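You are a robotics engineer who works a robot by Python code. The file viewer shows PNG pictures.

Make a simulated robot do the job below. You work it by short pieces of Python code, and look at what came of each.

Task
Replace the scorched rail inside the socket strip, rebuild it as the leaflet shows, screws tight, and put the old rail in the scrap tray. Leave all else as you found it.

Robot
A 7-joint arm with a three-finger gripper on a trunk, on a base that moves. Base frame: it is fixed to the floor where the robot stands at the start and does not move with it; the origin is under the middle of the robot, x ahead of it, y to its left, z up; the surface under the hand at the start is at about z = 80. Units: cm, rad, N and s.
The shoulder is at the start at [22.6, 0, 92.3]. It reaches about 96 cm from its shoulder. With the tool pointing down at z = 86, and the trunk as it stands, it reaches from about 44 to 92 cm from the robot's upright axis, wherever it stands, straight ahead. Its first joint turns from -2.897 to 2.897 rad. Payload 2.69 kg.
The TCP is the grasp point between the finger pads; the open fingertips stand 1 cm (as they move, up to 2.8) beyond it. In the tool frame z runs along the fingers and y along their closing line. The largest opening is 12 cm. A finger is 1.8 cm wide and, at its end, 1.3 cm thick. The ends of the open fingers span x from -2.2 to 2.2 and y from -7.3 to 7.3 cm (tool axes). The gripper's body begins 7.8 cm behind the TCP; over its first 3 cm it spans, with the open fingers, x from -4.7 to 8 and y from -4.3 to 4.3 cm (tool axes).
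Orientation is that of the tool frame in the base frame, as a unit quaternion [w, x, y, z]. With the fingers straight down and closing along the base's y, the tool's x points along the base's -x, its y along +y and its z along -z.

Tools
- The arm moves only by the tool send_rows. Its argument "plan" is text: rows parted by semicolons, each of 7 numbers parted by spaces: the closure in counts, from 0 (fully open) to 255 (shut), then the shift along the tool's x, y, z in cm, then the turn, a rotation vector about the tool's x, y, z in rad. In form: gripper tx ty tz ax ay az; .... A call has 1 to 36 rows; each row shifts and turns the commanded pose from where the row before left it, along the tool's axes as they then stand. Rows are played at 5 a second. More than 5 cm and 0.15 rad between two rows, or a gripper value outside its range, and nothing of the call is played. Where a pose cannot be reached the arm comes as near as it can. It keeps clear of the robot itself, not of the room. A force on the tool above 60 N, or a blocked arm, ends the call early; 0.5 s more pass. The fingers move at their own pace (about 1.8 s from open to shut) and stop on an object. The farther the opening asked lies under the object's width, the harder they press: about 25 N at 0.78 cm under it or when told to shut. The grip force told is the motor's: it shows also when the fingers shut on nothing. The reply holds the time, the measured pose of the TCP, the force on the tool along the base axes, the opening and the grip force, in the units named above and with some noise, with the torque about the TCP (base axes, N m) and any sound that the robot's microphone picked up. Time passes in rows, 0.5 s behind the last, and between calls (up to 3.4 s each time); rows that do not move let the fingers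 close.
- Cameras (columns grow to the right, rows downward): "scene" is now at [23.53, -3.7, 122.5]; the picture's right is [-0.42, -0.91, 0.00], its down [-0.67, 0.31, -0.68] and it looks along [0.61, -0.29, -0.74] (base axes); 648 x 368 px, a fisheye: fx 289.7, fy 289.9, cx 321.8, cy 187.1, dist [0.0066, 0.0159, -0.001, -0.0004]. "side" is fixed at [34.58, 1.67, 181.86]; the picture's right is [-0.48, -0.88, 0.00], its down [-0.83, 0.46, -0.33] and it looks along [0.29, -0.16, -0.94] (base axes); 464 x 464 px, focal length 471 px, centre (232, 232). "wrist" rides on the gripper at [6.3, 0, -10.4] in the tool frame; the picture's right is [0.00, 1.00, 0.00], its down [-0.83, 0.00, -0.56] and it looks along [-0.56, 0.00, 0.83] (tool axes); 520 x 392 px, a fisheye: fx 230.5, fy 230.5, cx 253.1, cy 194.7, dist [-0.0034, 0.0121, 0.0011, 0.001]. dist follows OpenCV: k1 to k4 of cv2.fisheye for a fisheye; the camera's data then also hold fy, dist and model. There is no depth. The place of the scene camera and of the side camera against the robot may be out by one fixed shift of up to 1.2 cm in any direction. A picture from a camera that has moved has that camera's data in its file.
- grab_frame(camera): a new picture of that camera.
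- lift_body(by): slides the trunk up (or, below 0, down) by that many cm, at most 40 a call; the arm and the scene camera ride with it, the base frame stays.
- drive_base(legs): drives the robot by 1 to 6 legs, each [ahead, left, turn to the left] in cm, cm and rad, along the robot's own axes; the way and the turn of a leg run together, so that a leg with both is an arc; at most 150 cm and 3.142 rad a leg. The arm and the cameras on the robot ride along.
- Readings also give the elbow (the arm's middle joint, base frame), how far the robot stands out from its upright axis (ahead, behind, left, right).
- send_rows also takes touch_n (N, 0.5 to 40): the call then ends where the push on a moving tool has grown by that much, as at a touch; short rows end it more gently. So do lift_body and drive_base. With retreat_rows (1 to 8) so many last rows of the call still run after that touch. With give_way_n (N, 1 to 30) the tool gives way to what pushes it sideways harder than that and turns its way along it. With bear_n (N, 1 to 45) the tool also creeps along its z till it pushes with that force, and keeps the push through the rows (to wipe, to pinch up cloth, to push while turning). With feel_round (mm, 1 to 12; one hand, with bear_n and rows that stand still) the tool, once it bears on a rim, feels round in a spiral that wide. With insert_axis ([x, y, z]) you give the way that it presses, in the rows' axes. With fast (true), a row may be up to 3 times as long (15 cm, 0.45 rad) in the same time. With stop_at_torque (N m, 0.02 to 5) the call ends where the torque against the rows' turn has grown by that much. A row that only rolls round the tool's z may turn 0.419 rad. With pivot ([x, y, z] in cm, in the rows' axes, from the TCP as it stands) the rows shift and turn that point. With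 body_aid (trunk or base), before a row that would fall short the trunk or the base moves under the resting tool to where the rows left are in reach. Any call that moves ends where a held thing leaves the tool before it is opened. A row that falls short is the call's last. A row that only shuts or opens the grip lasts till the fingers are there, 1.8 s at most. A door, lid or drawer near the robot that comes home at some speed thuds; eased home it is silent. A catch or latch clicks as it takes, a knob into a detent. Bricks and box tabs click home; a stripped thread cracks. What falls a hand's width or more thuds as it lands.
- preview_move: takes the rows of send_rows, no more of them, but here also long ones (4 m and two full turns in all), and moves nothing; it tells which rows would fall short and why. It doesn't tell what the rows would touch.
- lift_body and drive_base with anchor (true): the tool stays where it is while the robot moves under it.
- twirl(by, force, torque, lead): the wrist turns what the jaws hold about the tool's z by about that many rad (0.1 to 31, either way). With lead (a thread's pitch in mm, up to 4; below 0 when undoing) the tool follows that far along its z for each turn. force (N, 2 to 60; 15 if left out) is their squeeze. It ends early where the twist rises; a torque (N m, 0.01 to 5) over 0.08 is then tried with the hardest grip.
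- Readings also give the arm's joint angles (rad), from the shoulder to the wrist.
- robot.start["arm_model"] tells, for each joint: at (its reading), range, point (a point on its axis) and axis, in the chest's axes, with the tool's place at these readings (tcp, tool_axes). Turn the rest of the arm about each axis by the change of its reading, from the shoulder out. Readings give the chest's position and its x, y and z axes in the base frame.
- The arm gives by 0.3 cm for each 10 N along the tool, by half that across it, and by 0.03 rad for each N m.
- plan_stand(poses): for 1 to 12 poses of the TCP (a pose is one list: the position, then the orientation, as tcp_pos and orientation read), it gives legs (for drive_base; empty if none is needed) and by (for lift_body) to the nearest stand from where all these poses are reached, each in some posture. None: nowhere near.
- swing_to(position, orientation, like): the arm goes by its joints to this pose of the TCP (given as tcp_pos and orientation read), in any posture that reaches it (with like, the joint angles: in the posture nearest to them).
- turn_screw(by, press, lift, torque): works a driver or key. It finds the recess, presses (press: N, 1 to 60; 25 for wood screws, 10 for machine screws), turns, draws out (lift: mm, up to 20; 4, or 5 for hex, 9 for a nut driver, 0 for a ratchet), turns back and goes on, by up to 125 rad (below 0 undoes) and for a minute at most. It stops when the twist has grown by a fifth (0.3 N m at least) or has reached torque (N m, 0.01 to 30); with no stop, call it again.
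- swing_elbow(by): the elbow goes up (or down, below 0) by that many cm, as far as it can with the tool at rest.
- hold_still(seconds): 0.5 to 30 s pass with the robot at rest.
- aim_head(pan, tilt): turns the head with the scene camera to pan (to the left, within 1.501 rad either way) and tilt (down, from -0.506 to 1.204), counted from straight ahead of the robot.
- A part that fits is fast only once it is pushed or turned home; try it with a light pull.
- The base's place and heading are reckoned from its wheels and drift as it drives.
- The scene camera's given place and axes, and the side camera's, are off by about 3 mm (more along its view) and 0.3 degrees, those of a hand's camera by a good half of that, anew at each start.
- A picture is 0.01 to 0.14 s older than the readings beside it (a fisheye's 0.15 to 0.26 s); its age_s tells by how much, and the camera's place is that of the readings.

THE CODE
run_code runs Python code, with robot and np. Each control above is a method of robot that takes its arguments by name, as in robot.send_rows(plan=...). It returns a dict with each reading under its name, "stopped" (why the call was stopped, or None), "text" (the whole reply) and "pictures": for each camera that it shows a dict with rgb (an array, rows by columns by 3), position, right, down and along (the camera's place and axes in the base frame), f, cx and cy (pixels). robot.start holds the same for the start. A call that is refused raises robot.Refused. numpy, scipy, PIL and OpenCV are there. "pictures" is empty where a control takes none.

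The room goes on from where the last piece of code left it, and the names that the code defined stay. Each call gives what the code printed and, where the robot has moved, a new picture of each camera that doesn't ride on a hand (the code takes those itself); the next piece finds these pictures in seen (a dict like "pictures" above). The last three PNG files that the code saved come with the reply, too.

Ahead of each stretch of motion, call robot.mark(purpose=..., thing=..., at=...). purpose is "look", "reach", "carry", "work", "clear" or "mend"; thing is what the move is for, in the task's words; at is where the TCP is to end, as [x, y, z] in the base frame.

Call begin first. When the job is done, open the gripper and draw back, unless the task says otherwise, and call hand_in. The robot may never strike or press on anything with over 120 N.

Request:
begin()

```text
The code runs in /workdir/runs/start0.
time_s: 0.0
tcp_pos: [55.71, -13.23, 103.4]
orientation: [0.0, 0.0, 1.0, 0.0]
wrist_force: [0.2, 0.4, 0.1]
torque: [0.02, 0.0, -0.03]
gripper_width: 11.99
grip_force: 0.0
joint angles: [-0.684, 2.016, 0.92, 1.817, 0.916, 2.011, 1.705]
elbow: [49.02, 17.92, 109.73]
trunk travel left (down, up): [-50.0, 11.3]
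robot x, y, heading: [0.08, 0.06, 0.001]
stands out: [60.5, 30.6, 30.6, 30.6]
chest position: [12.53, 0.01, 92.31]
chest axes: [[1.0, 0.0, 0.0], [0.0, 1.0, 0.0], [0.0, 0.0, 1.0]]
head pan, tilt: [-0.436, 0.826]
at 0 s; pictures: scene, side
```

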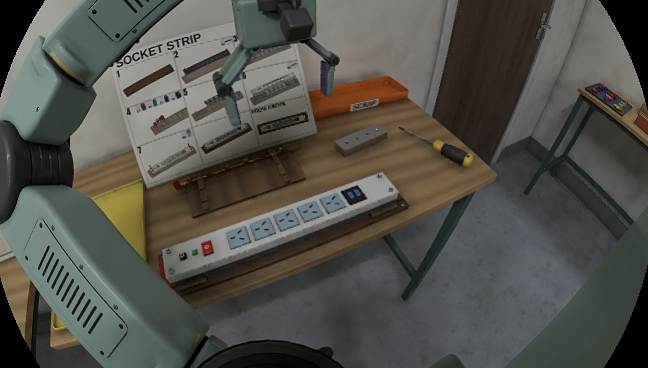

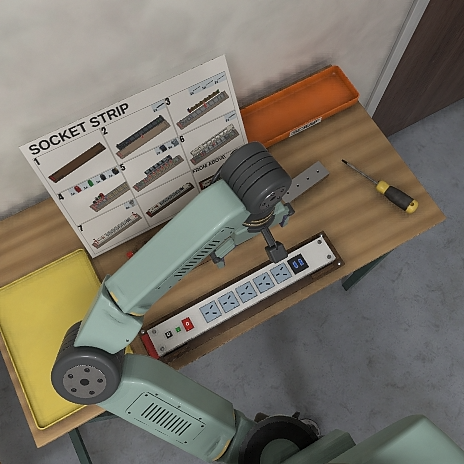

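```python
import numpy as np, cv2
from PIL import Image
print(robot.start.keys())
print(robot.start['arm_model'])
def save(p,name,s=2,crop=None):
    a=p['rgb'] if isinstance(p,dict) else p
    if crop: a=a[crop[1]:crop[3],crop[0]:crop[2]]
    a=cv2.resize(a,None,fx=s,fy=s,interpolation=cv2.INTER_CUBIC)
    Image.fromarray(a).save(name)
w=robot.grab_frame(camera='wrist')
print(w.keys()); print(w['text'])
pw=w['pictures']['wrist']
print({k:v for k,v in pw.items() if k!='rgb'})
save(pw,'w.png',2.5)
save(robot.start['pictures']['scene'],'sc.png',2.5)
save(robot.start['pictures']['side'],'sd.png',3)
```

```text
dict_keys(['stopped', 'text', 'time_s', 'tcp_pos', 'orientation', 'wrist_force', 'torque', 'gripper_width', 'grip_force', 'joint angles', 'elbow', 'trunk travel left (down, up)', 'robot x, y, heading', 'stands out', 'chest position', 'chest axes', 'head pan, tilt', 'pictures', 'arm_model'])
{'at': [-0.68417, 2.01673, 0.91961, 1.81636, 0.91577, 2.00992, 1.70571], 'range': [[-2.86234, 2.86234], [-1.15192, 2.16421], [-2.56563, 2.56563], [0.03491, 2.56563], [-2.86234, 2.86234], [-2.00713, 2.00713], [-3.00197, 3.00197]], 'point': [[10.0, 0.0, 10.0], [10.0, 0.0, 0.0], [17.55, 6.16, 4.66], [36.23, 17.77, 17.45], [40.27, 8.72, 24.3], [43.24, -13.23, 34.72], [43.24, -13.23, 27.72]], 'axis': [[0.0, 0.0, -1.0], [0.6321, -0.7749, 0.0], [0.6992, 0.5703, 0.4312], [0.6489, -0.253, -0.7176], [0.1211, -0.8967, 0.4257], [0.991, 0.1339, 0.0], [0.0001, -0.0005, -1.0]], 'slides': [False, False, False, False, False, False, False], 'tcp': [43.24, -13.24, 11.18], 'tool_axes': [[-1.0, 0.0006, -0.0001], [0.0006, 1.0, -0.0005], [0.0001, -0.0005, -1.0]]}
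dict_keys(['stopped', 'text', 'taken', 'pictures'])
taken
{'position': array([ 49.59, -13.35, 113.85]), 'right': array([-3.2e-03,  1.0e+00, -7.0e-04]), 'down': array([0.8306, 0.0032, 0.5568]), 'along': array([ 0.5568,  0.0013, -0.8306]), 'f': 230.5, 'cx': 253.1, 'cy': 194.7, 'fy': 230.5, 'dist': array([-0.0034,  0.0121,  0.0011,  0.001 ]), 'model': 'fisheye', 'age_s': 0.244}
at 0 s; pictures: w.png, sc.png, sd.png
```

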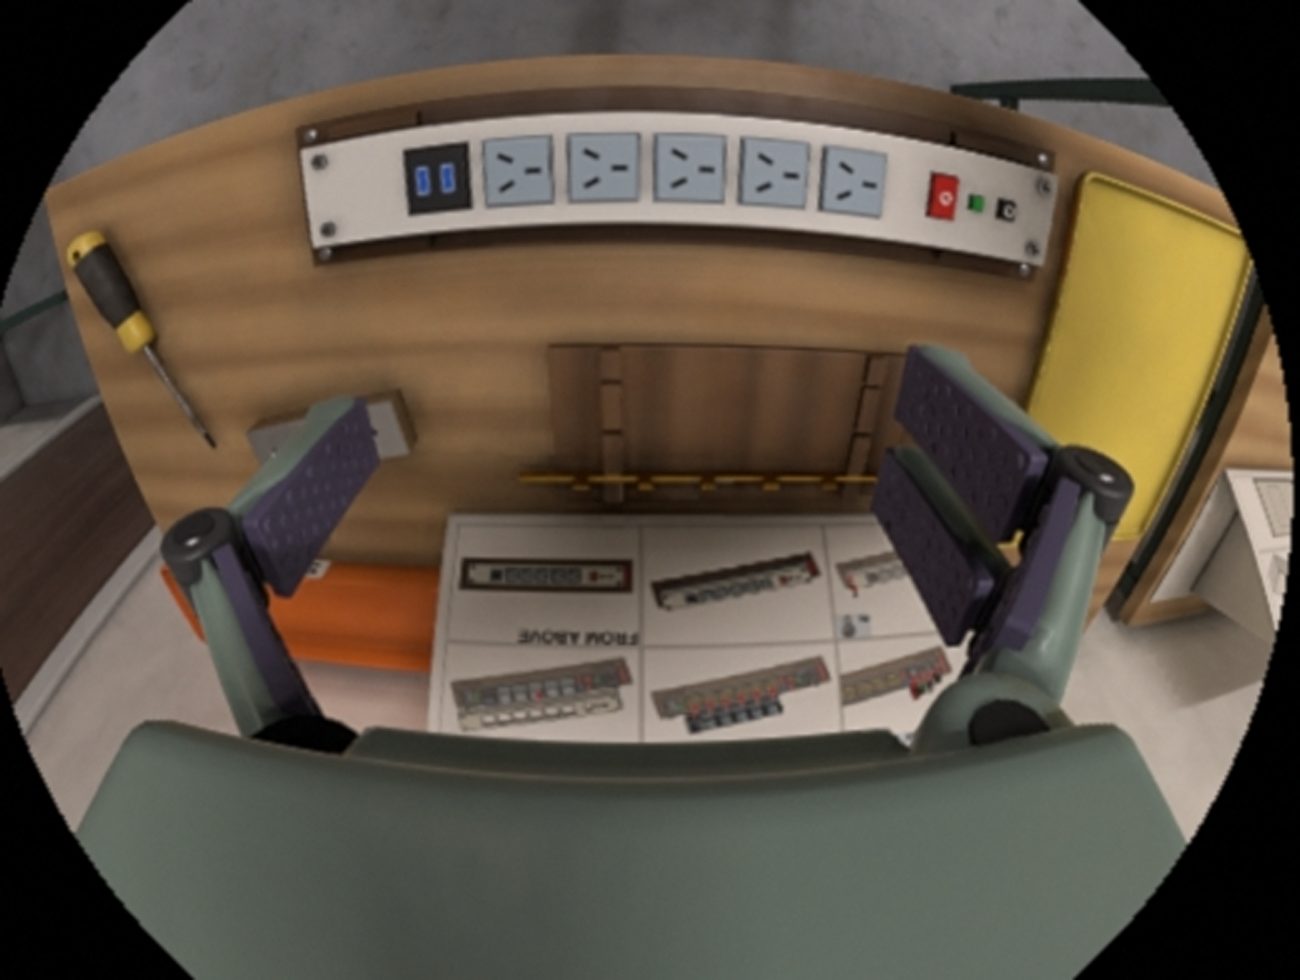

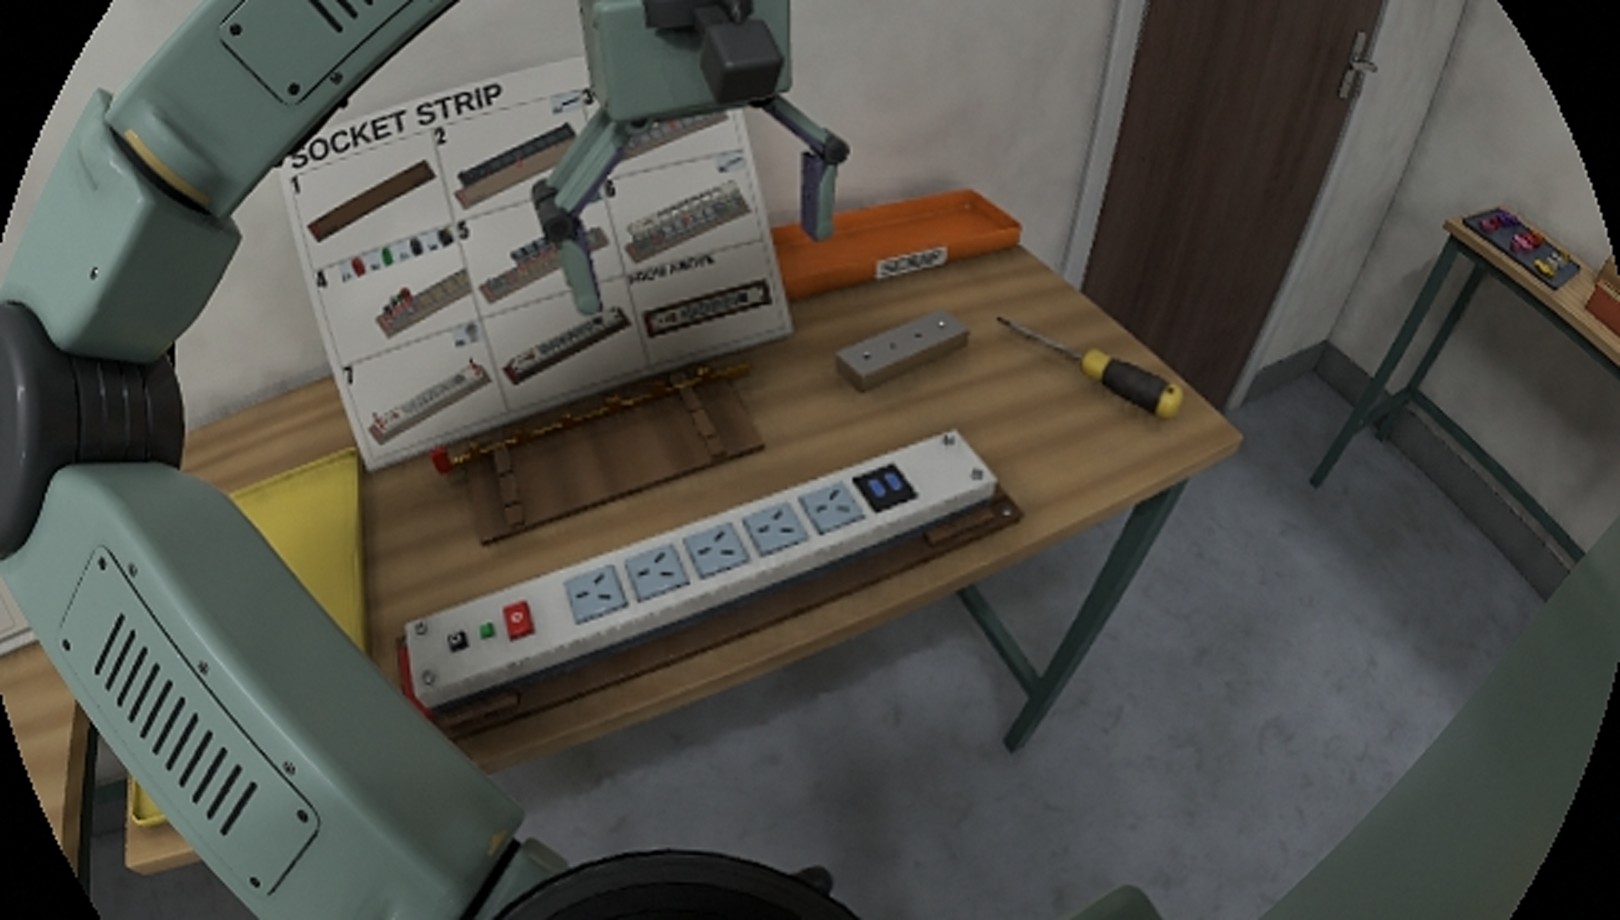

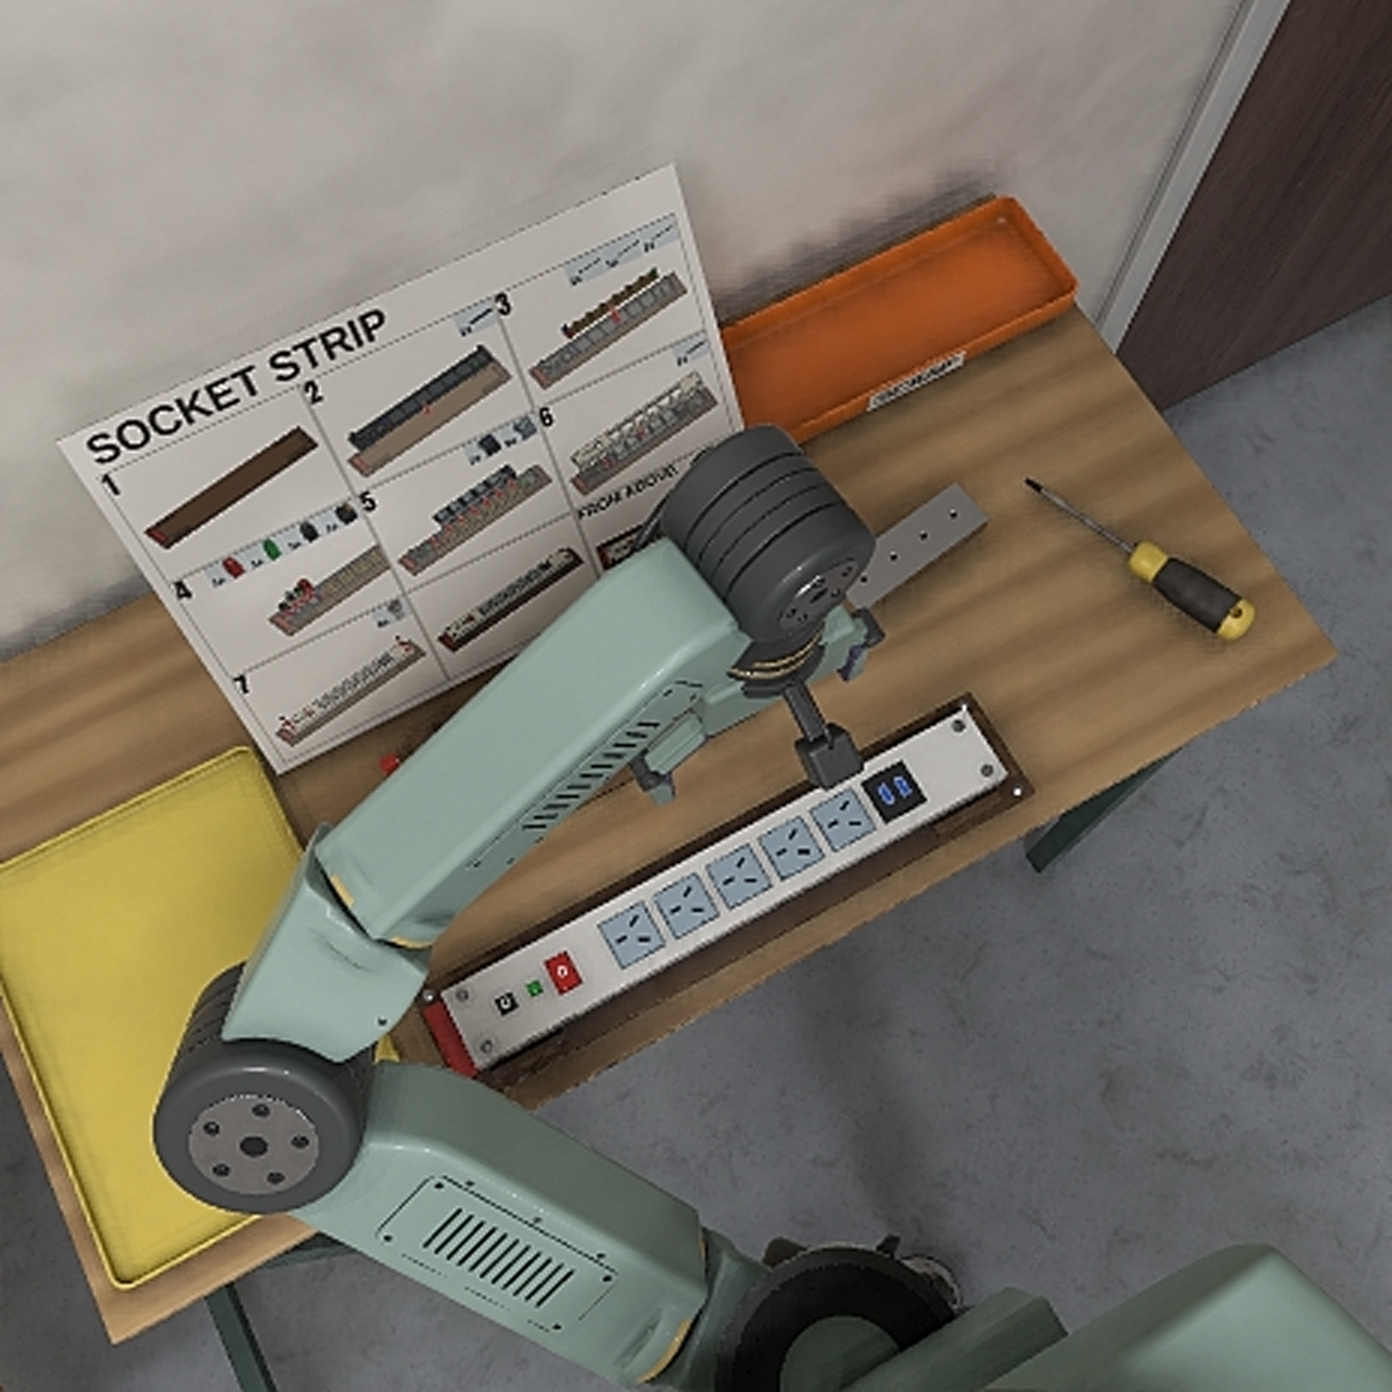

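```python
from scipy.spatial.transform import Rotation as Rot
def grab(cam,n=1):
    ps=[robot.grab_frame(camera=cam)['pictures'][cam] for i in range(n)]
    p=dict(ps[-1])
    p['rgb']=np.clip(np.mean([q['rgb'].astype(float) for q in ps],0)+.5,0,255).astype(np.uint8)
    for k in ['position','right','down','along']:
        p[k]=np.mean([np.array(q[k],float) for q in ps],0)
    return p
def camR(p):
    M=np.array([p['right'],p['down'],p['along']],float)
    u,s,vt=np.linalg.svd(M); return u@vt
def proj(p,X):
    X=np.asarray(X,float); c=(X-np.array(p['position']))@camR(p).T
    fy=p.get('fy',p['f'])
    if p.get('model')=='fisheye':
        r=np.hypot(c[...,0],c[...,1]); th=np.arctan2(r,c[...,2]); k=p['dist']
        td=th*(1+k[0]*th**2+k[1]*th**4+k[2]*th**6+k[3]*th**8); s=td/np.maximum(r,1e-9)
        return np.stack([p['cx']+p['f']*s*c[...,0],p['cy']+fy*s*c[...,1]],-1)
    return np.stack([p['cx']+p['f']*c[...,0]/c[...,2],p['cy']+fy*c[...,1]/c[...,2]],-1)
def ray(p,u,v):
    fy=p.get('fy',p['f']); x=(u-p['cx'])/p['f']; y=(v-p['cy'])/fy
    if p.get('model')=='fisheye':
        td=np.hypot(x,y); th=td; k=p['dist']
        for i in range(20): th=td/(1+k[0]*th**2+k[1]*th**4+k[2]*th**6+k[3]*th**8)
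        d=np.array([x/max(td,1e-9)*np.sin(th),y/max(td,1e-9)*np.sin(th),np.cos(th)])
    else: d=np.array([x,y,1.]); d/=np.linalg.norm(d)
    return d@camR(p)
def onz(p,u,v,z):
    d=ray(p,u,v); o=np.array(p['position']); return o+d*(z-o[2])/d[2]
def tri(obs):
    A=np.zeros((3,3));b=np.zeros(3)
    for p,u,v in obs:
        d=ray(p,u,v);M=np.eye(3)-np.outer(d,d);A+=M;b+=M@np.array(p['position'])
    X=np.linalg.solve(A,b)
    return X,[np.round(proj(p,X)-[u,v],1) for p,u,v in obs]
def plane_img(p,O,U,V,w,h,ppc):
    a,b=np.meshgrid(np.arange(int(w*ppc))/ppc,np.arange(int(h*ppc))/ppc)
    X=np.array(O)+a[...,None]*np.array(U)+b[...,None]*np.array(V)
    uv=proj(p,X).astype(np.float32)
    return cv2.remap(p['rgb'],uv[...,0],uv[...,1],cv2.INTER_CUBIC)
def ortho(p,x0,x1,y0,y1,z,ppc=20,step=5,name=None,grid=True,gain=1):
    # picture: up = +x, right = -y
    im=plane_img(p,[x1,y1,z],[0,-1,0],[-1,0,0],y1-y0,x1-x0,ppc)
    im=np.clip(im.astype(float)*gain,0,255).astype(np.uint8).copy()
    for x in np.arange(np.ceil(x0/step)*step,x1+1e-6,step):
        r=int(round((x1-x)*ppc)); 
        if grid:
            for y in np.arange(np.ceil(y0/step)*step,y1+1e-6,step):
                c=int(round((y1-y)*ppc)); cv2.drawMarker(im,(c,r),(0,255,255),cv2.MARKER_CROSS,7,1)
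        cv2.putText(im,'%g'%x,(2,r+4),0,.45,(255,0,255),1)
    for y in np.arange(np.ceil(y0/step)*step,y1+1e-6,step):
        c=int(round((y1-y)*ppc)); cv2.putText(im,'%g'%y,(c-10,12),0,.45,(255,0,255),1)
    if name: Image.fromarray(im).save(name)
    return im
W0=grab('wrist',8); S0=grab('scene',8); D0=grab('side',8)
for p in (S0,D0): print({k:v for k,v in p.items() if k!='rgb'})
save(D0,'leaf.png',6,(10,45,260,265))
save(S0,'leaf2.png',6,(100,10,330,200))
pts={'sA':((319,162),(977,474),(987,770)),'sB':((328,229),(949,440),(958,725)),'sC':((1043,186),(428,678),(486,1046)),'sD':((1032,247),(420,629),(462,995)),'tip':((214,447),(998,319),(1026,481))}
for k,(a,b,c) in pts.items():
    o=[(W0,(a[0]+.5)/2.5-.5,(a[1]+.5)/2.5-.5),(S0,(b[0]+.5)/2.5-.5,(b[1]+.5)/2.5-.5),(D0,(c[0]+.5)/3-.5,(c[1]+.5)/3-.5)]
    print(k,tri(o),tri(o[:2])[0],tri([o[0],o[2]])[0],tri(o[1:])[0])
```

```text
{'position': array([ 23.53,  -3.7 , 122.5 ]), 'right': array([-0.4227, -0.9063,  0.    ]), 'down': array([-0.6662,  0.3108, -0.6779]), 'along': array([ 0.6143, -0.2866, -0.7352]), 'f': 289.7, 'cx': 321.8, 'cy': 187.1, 'fy': 289.9, 'dist': array([ 0.0066,  0.0159, -0.001 , -0.0004]), 'model': 'fisheye', 'age_s': 0.219}
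{'position': array([ 34.58,   1.67, 181.86]), 'right': array([-0.4837, -0.8753,  0.    ]), 'down': array([-0.8259,  0.4564, -0.3309]), 'along': array([ 0.2897, -0.1601, -0.9437]), 'f': 470.8, 'cx': 232.0, 'cy': 232.0, 'age_s': 0.049}
sA (array([ 49.16691622, -29.67931178,  85.01939553]), [array([-0.2,  3.1]), array([ 2.4, -0.8]), array([-1.3,  2.3])]) [ 48.80584271 -28.9976691   85.65428393] [ 49.08576392 -29.84313659  85.18824436] [ 49.81473572 -30.2573205   83.90652094]
sB (array([ 52.98826889, -29.74241524,  84.87790873]), [array([-0.1,  3.7]), array([ 2.3, -0.5]), array([-1.1,  2.5])]) [ 52.41947589 -28.91831965  85.75301849] [ 52.9936094  -30.21374514  84.31807435] [ 53.69755106 -30.25964877  83.90943757]
sC (array([49.02521977,  9.73054099, 84.83827401]), [array([0.7, 2.7]), array([ 1.7, -1.1]), array([0.3, 2.6])]) [48.76272908  9.83362577 84.80190057] [49.06206565  9.43269967 85.14687154] [49.41703949  9.91112176 84.37621195]
sD (array([52.79240367,  9.73262602, 84.84139676]), [array([0.7, 3.2]), array([ 2.1, -0.9]), array([0.1, 2.9])]) [52.49713891  9.85312879 84.82089008] [52.79560432  9.41154171 85.11486776] [53.22455118  9.89861238 84.46227094]
tip (array([ 68.76404713, -47.15171735,  80.5156331 ]), [array([0.9, 2.7]), array([2.3, 0.3]), array([-0.9,  1.5])]) [ 66.84631897 -44.66612854  82.70689417] [ 69.07595873 -48.20192052  79.3865252 ] [ 69.30486773 -47.37059748  80.19051124]
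at 0 s; pictures: leaf.png, leaf2.png
```

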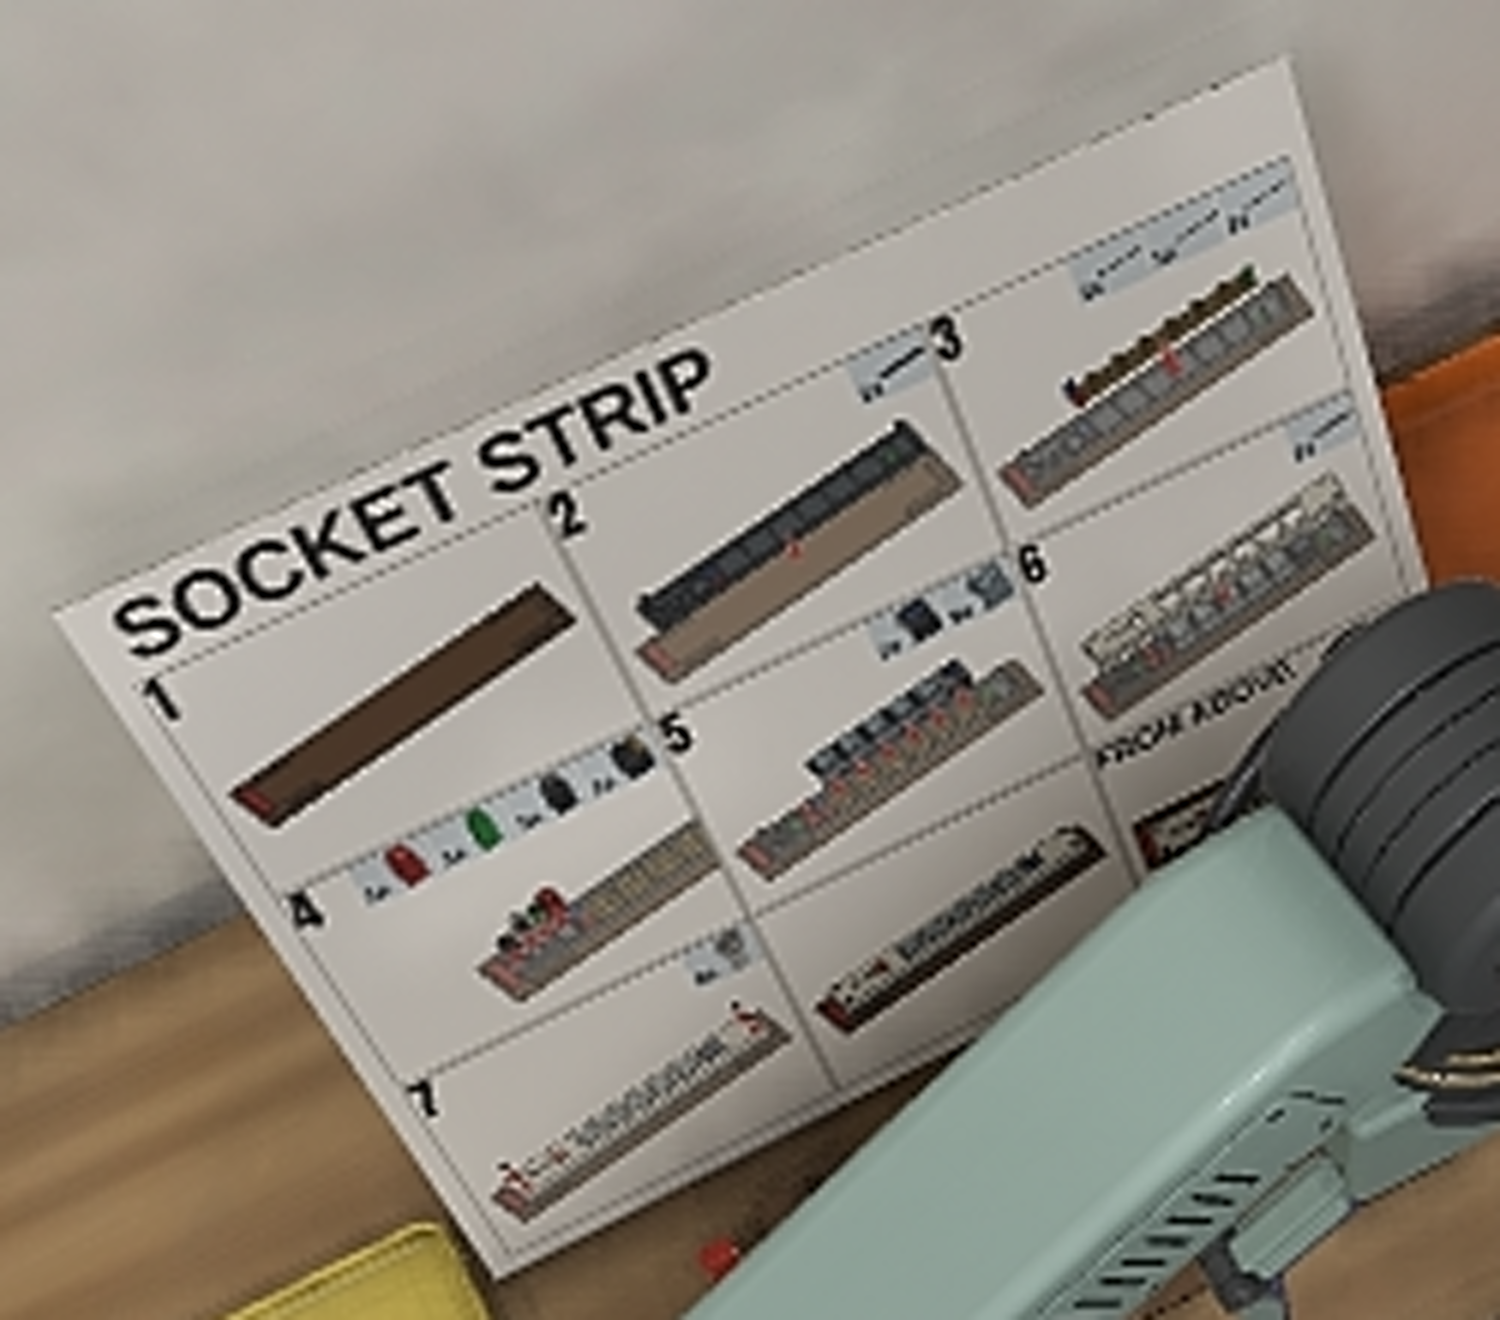

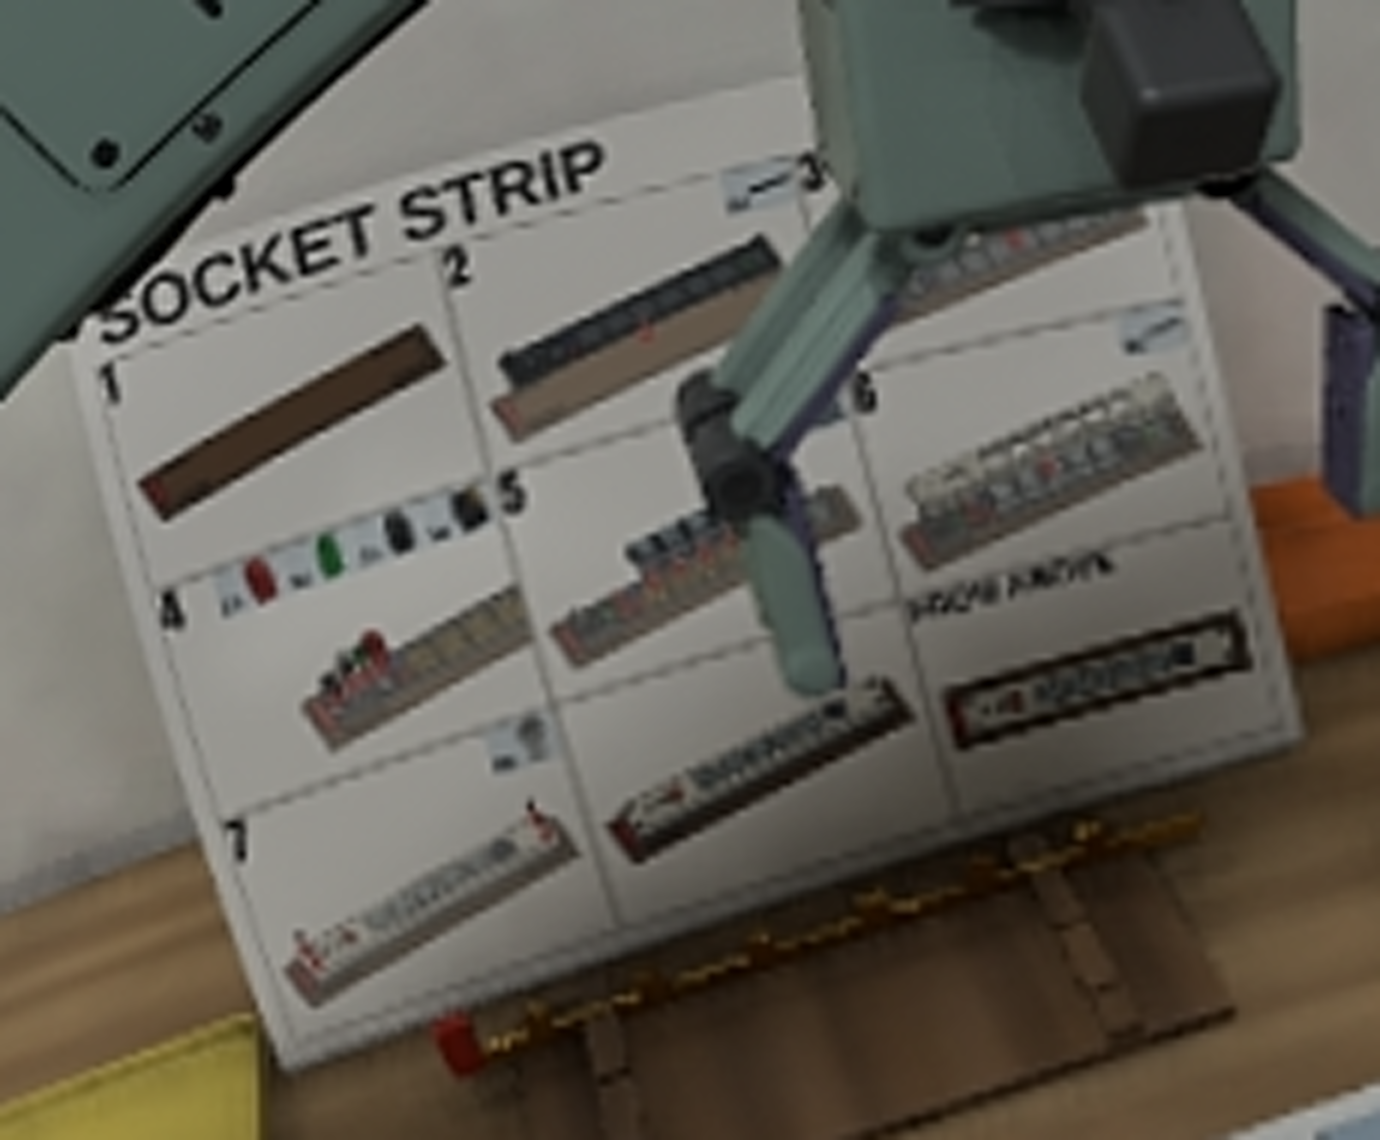

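```python
ortho(D0,35,100,-65,50,80,13,5,'o1.png',gain=1.2)
ortho(W0,38,80,-65,-20,81.5,24,5,'o2.png',gain=1.3)
ortho(S0,38,80,-65,-20,81.5,24,5,'o3.png',gain=1.5)
```

```text
at 0 s; pictures: o1.png, o2.png, o3.png
```

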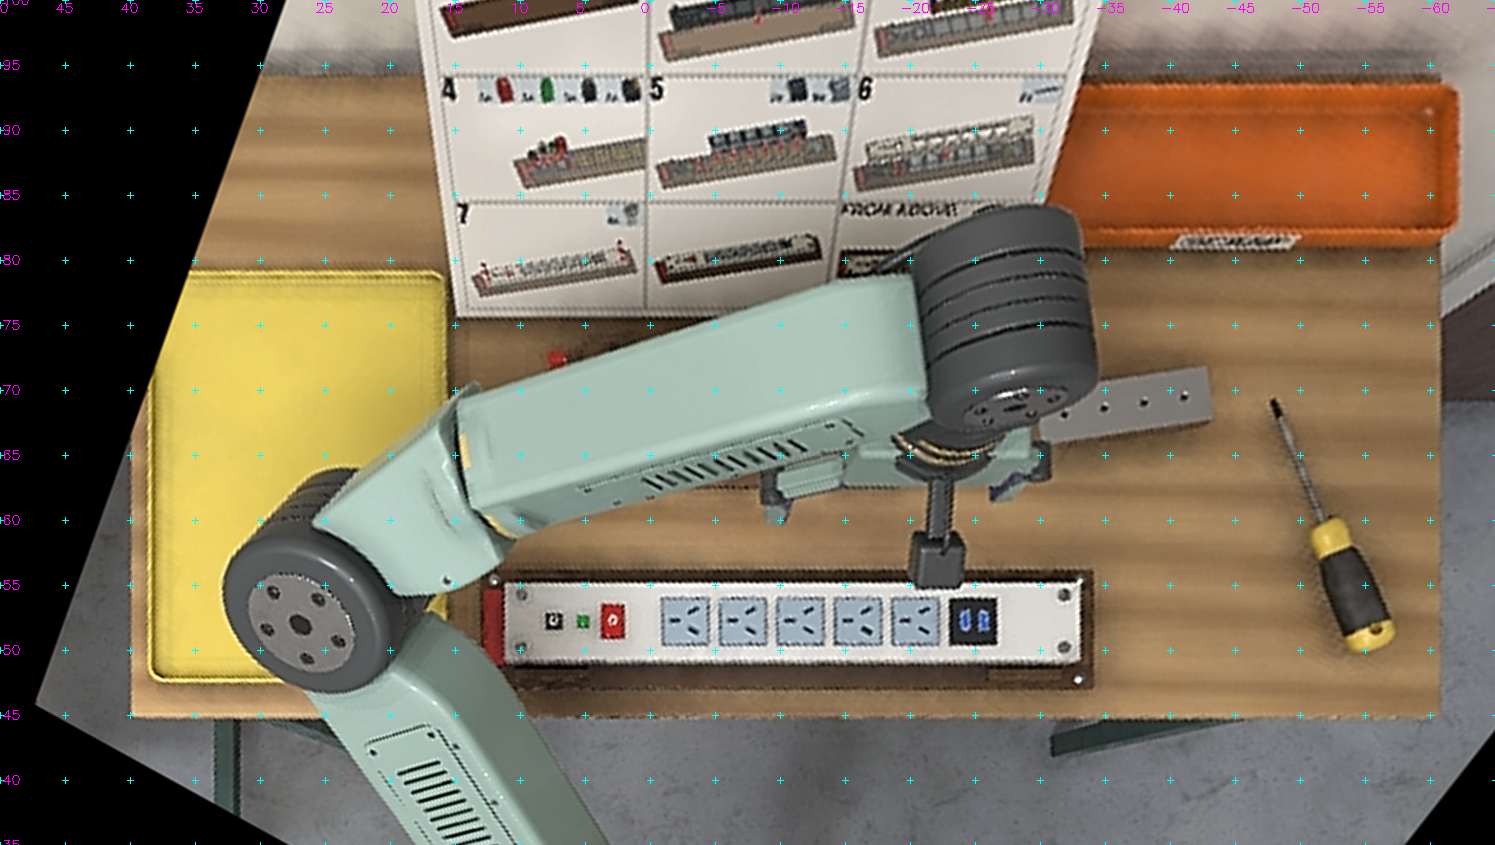

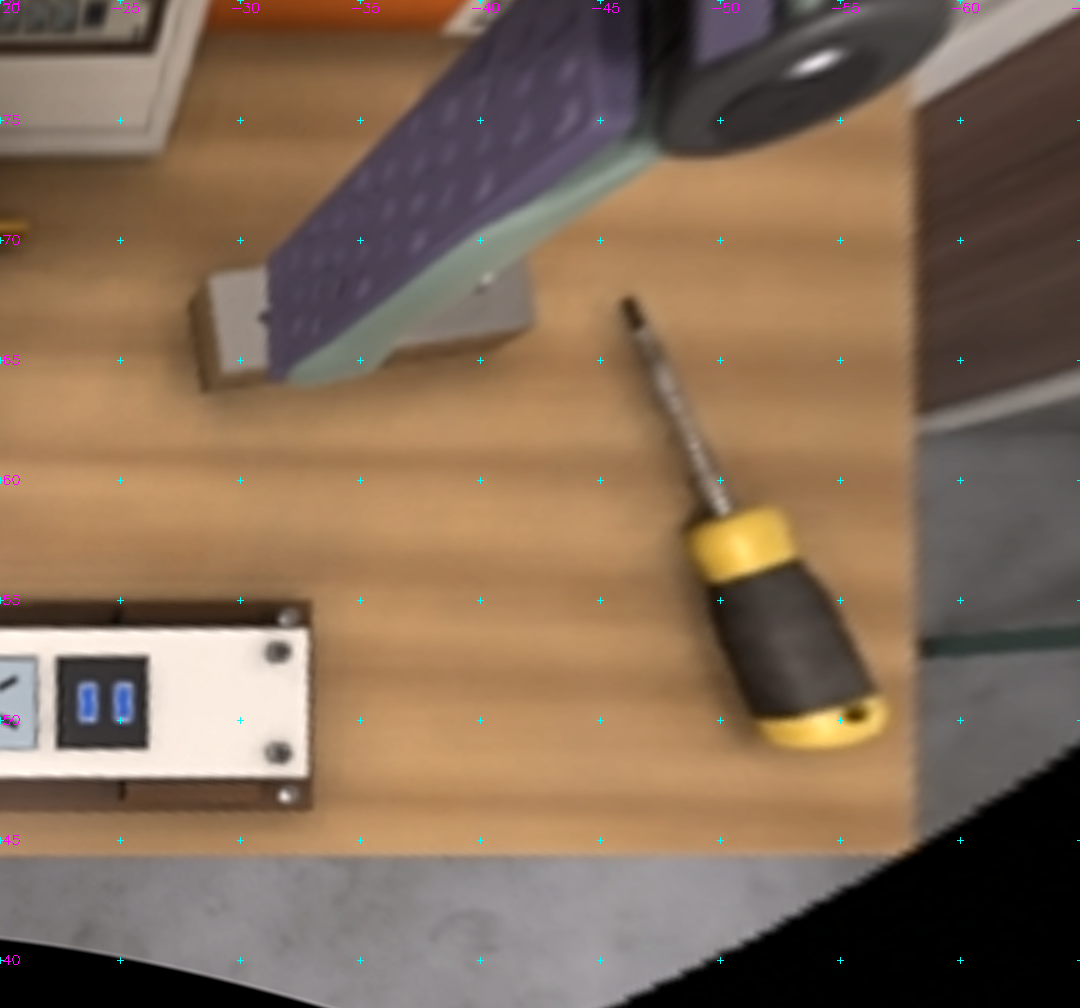

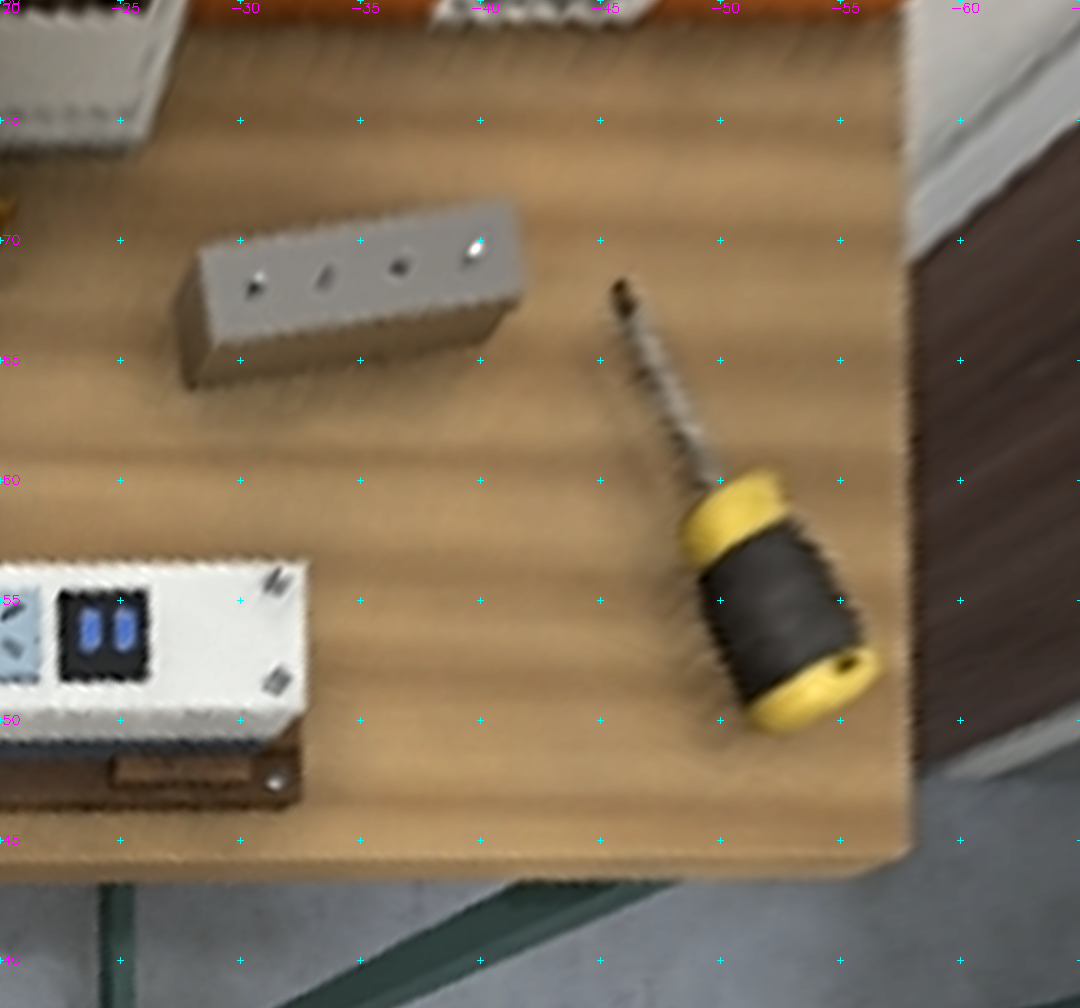

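```python
import time
for i in range(4):
    p=robot.grab_frame(camera='wrist')['pictures']['wrist']; print(p['position'],p['right'],p['down'],p['along'])
print(robot.start['text'])
print([m for m in dir(robot) if not m.startswith('_')])
import os; print(os.cpu_count())
AM=robot.start['arm_model']
q0=np.array(AM['at']);PT=np.array(AM['point'],float);AX=np.array(AM['axis'],float);AX/=np.linalg.norm(AX,axis=1)[:,None];RG=np.array(AM['range'])
T0R=np.array(AM['tool_axes']).T; T0p=np.array(AM['tcp'])
def fk(q,chest):
    R=np.eye(3);t=np.zeros(3);pts=[]
    for i in range(7):
        pts.append(R@PT[i]+t+chest)
        Ri=Rot.from_rotvec(AX[i]*(q[i]-q0[i])).as_matrix()
        t=t+R@(PT[i]-Ri@PT[i]);R=R@Ri
    return R@T0p+t+chest,R@T0R,np.array(pts)
print(fk(q0,np.array(robot.start['chest position'])))
Image.fromarray(np.rot90(cv2.resize(W0['rgb'][10:130,100:440],None,fx=4.5,fy=4.5,interpolation=cv2.INTER_CUBIC),2)).save('a.png')
save(S0,'b.png',7,(320,100,500,230))
save(D0,'c.png',9,(290,140,450,280))
```

```text
[ 49.59 -13.35 113.85] [-3.2e-03  1.0e+00 -7.0e-04] [0.8306 0.0032 0.5568] [ 0.5568  0.0013 -0.8306]
[ 49.59 -13.35 113.85] [-3.2e-03  1.0e+00 -7.0e-04] [0.8306 0.0032 0.5568] [ 0.5568  0.0013 -0.8306]
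[ 49.59 -13.35 113.85] [-3.2e-03  1.0e+00 -7.0e-04] [0.8306 0.0032 0.5568] [ 0.5568  0.0013 -0.8306]
[ 49.59 -13.35 113.85] [-3.2e-03  1.0e+00 -7.0e-04] [0.8306 0.0032 0.5568] [ 0.5568  0.0013 -0.8306]
time_s: 0.0
tcp_pos: [55.71, -13.23, 103.4]
orientation: [0.0, 0.0, 1.0, 0.0]
wrist_force: [0.2, 0.4, 0.1]
torque: [0.02, 0.0, -0.03]
gripper_width: 11.99
grip_force: 0.0
joint angles: [-0.684, 2.016, 0.92, 1.817, 0.916, 2.011, 1.705]
elbow: [49.02, 17.92, 109.73]
trunk travel left (down, up): [-50.0, 11.3]
robot x, y, heading: [0.08, 0.06, 0.001]
stands out: [60.5, 30.6, 30.6, 30.6]
chest position: [12.53, 0.01, 92.31]
chest axes: [[1.0, 0.0, 0.0], [0.0, 1.0, 0.0], [0.0, 0.0, 1.0]]
head pan, tilt: [-0.436, 0.826]
['Refused', 'start']
2
(array([ 55.77, -13.23, 103.49]), array([[-1.e+00,  6.e-04,  1.e-04],
       [ 6.e-04,  1.e+00, -5.e-04],
       [-1.e-04, -5.e-04, -1.e+00]]), array([[ 2.2530e+01,  1.0000e-02,  1.0231e+02],
       [ 2.2530e+01,  1.0000e-02,  9.2310e+01],
       [ 3.0080e+01,  6.1700e+00,  9.6970e+01],
       [ 4.8760e+01,  1.7780e+01,  1.0976e+02],
       [ 5.2800e+01,  8.7300e+00,  1.1661e+02],
       [ 5.5770e+01, -1.3220e+01,  1.2703e+02],
       [ 5.5770e+01, -1.3220e+01,  1.2003e+02]]))
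at 0 s; pictures: a.png, b.png, c.png
```

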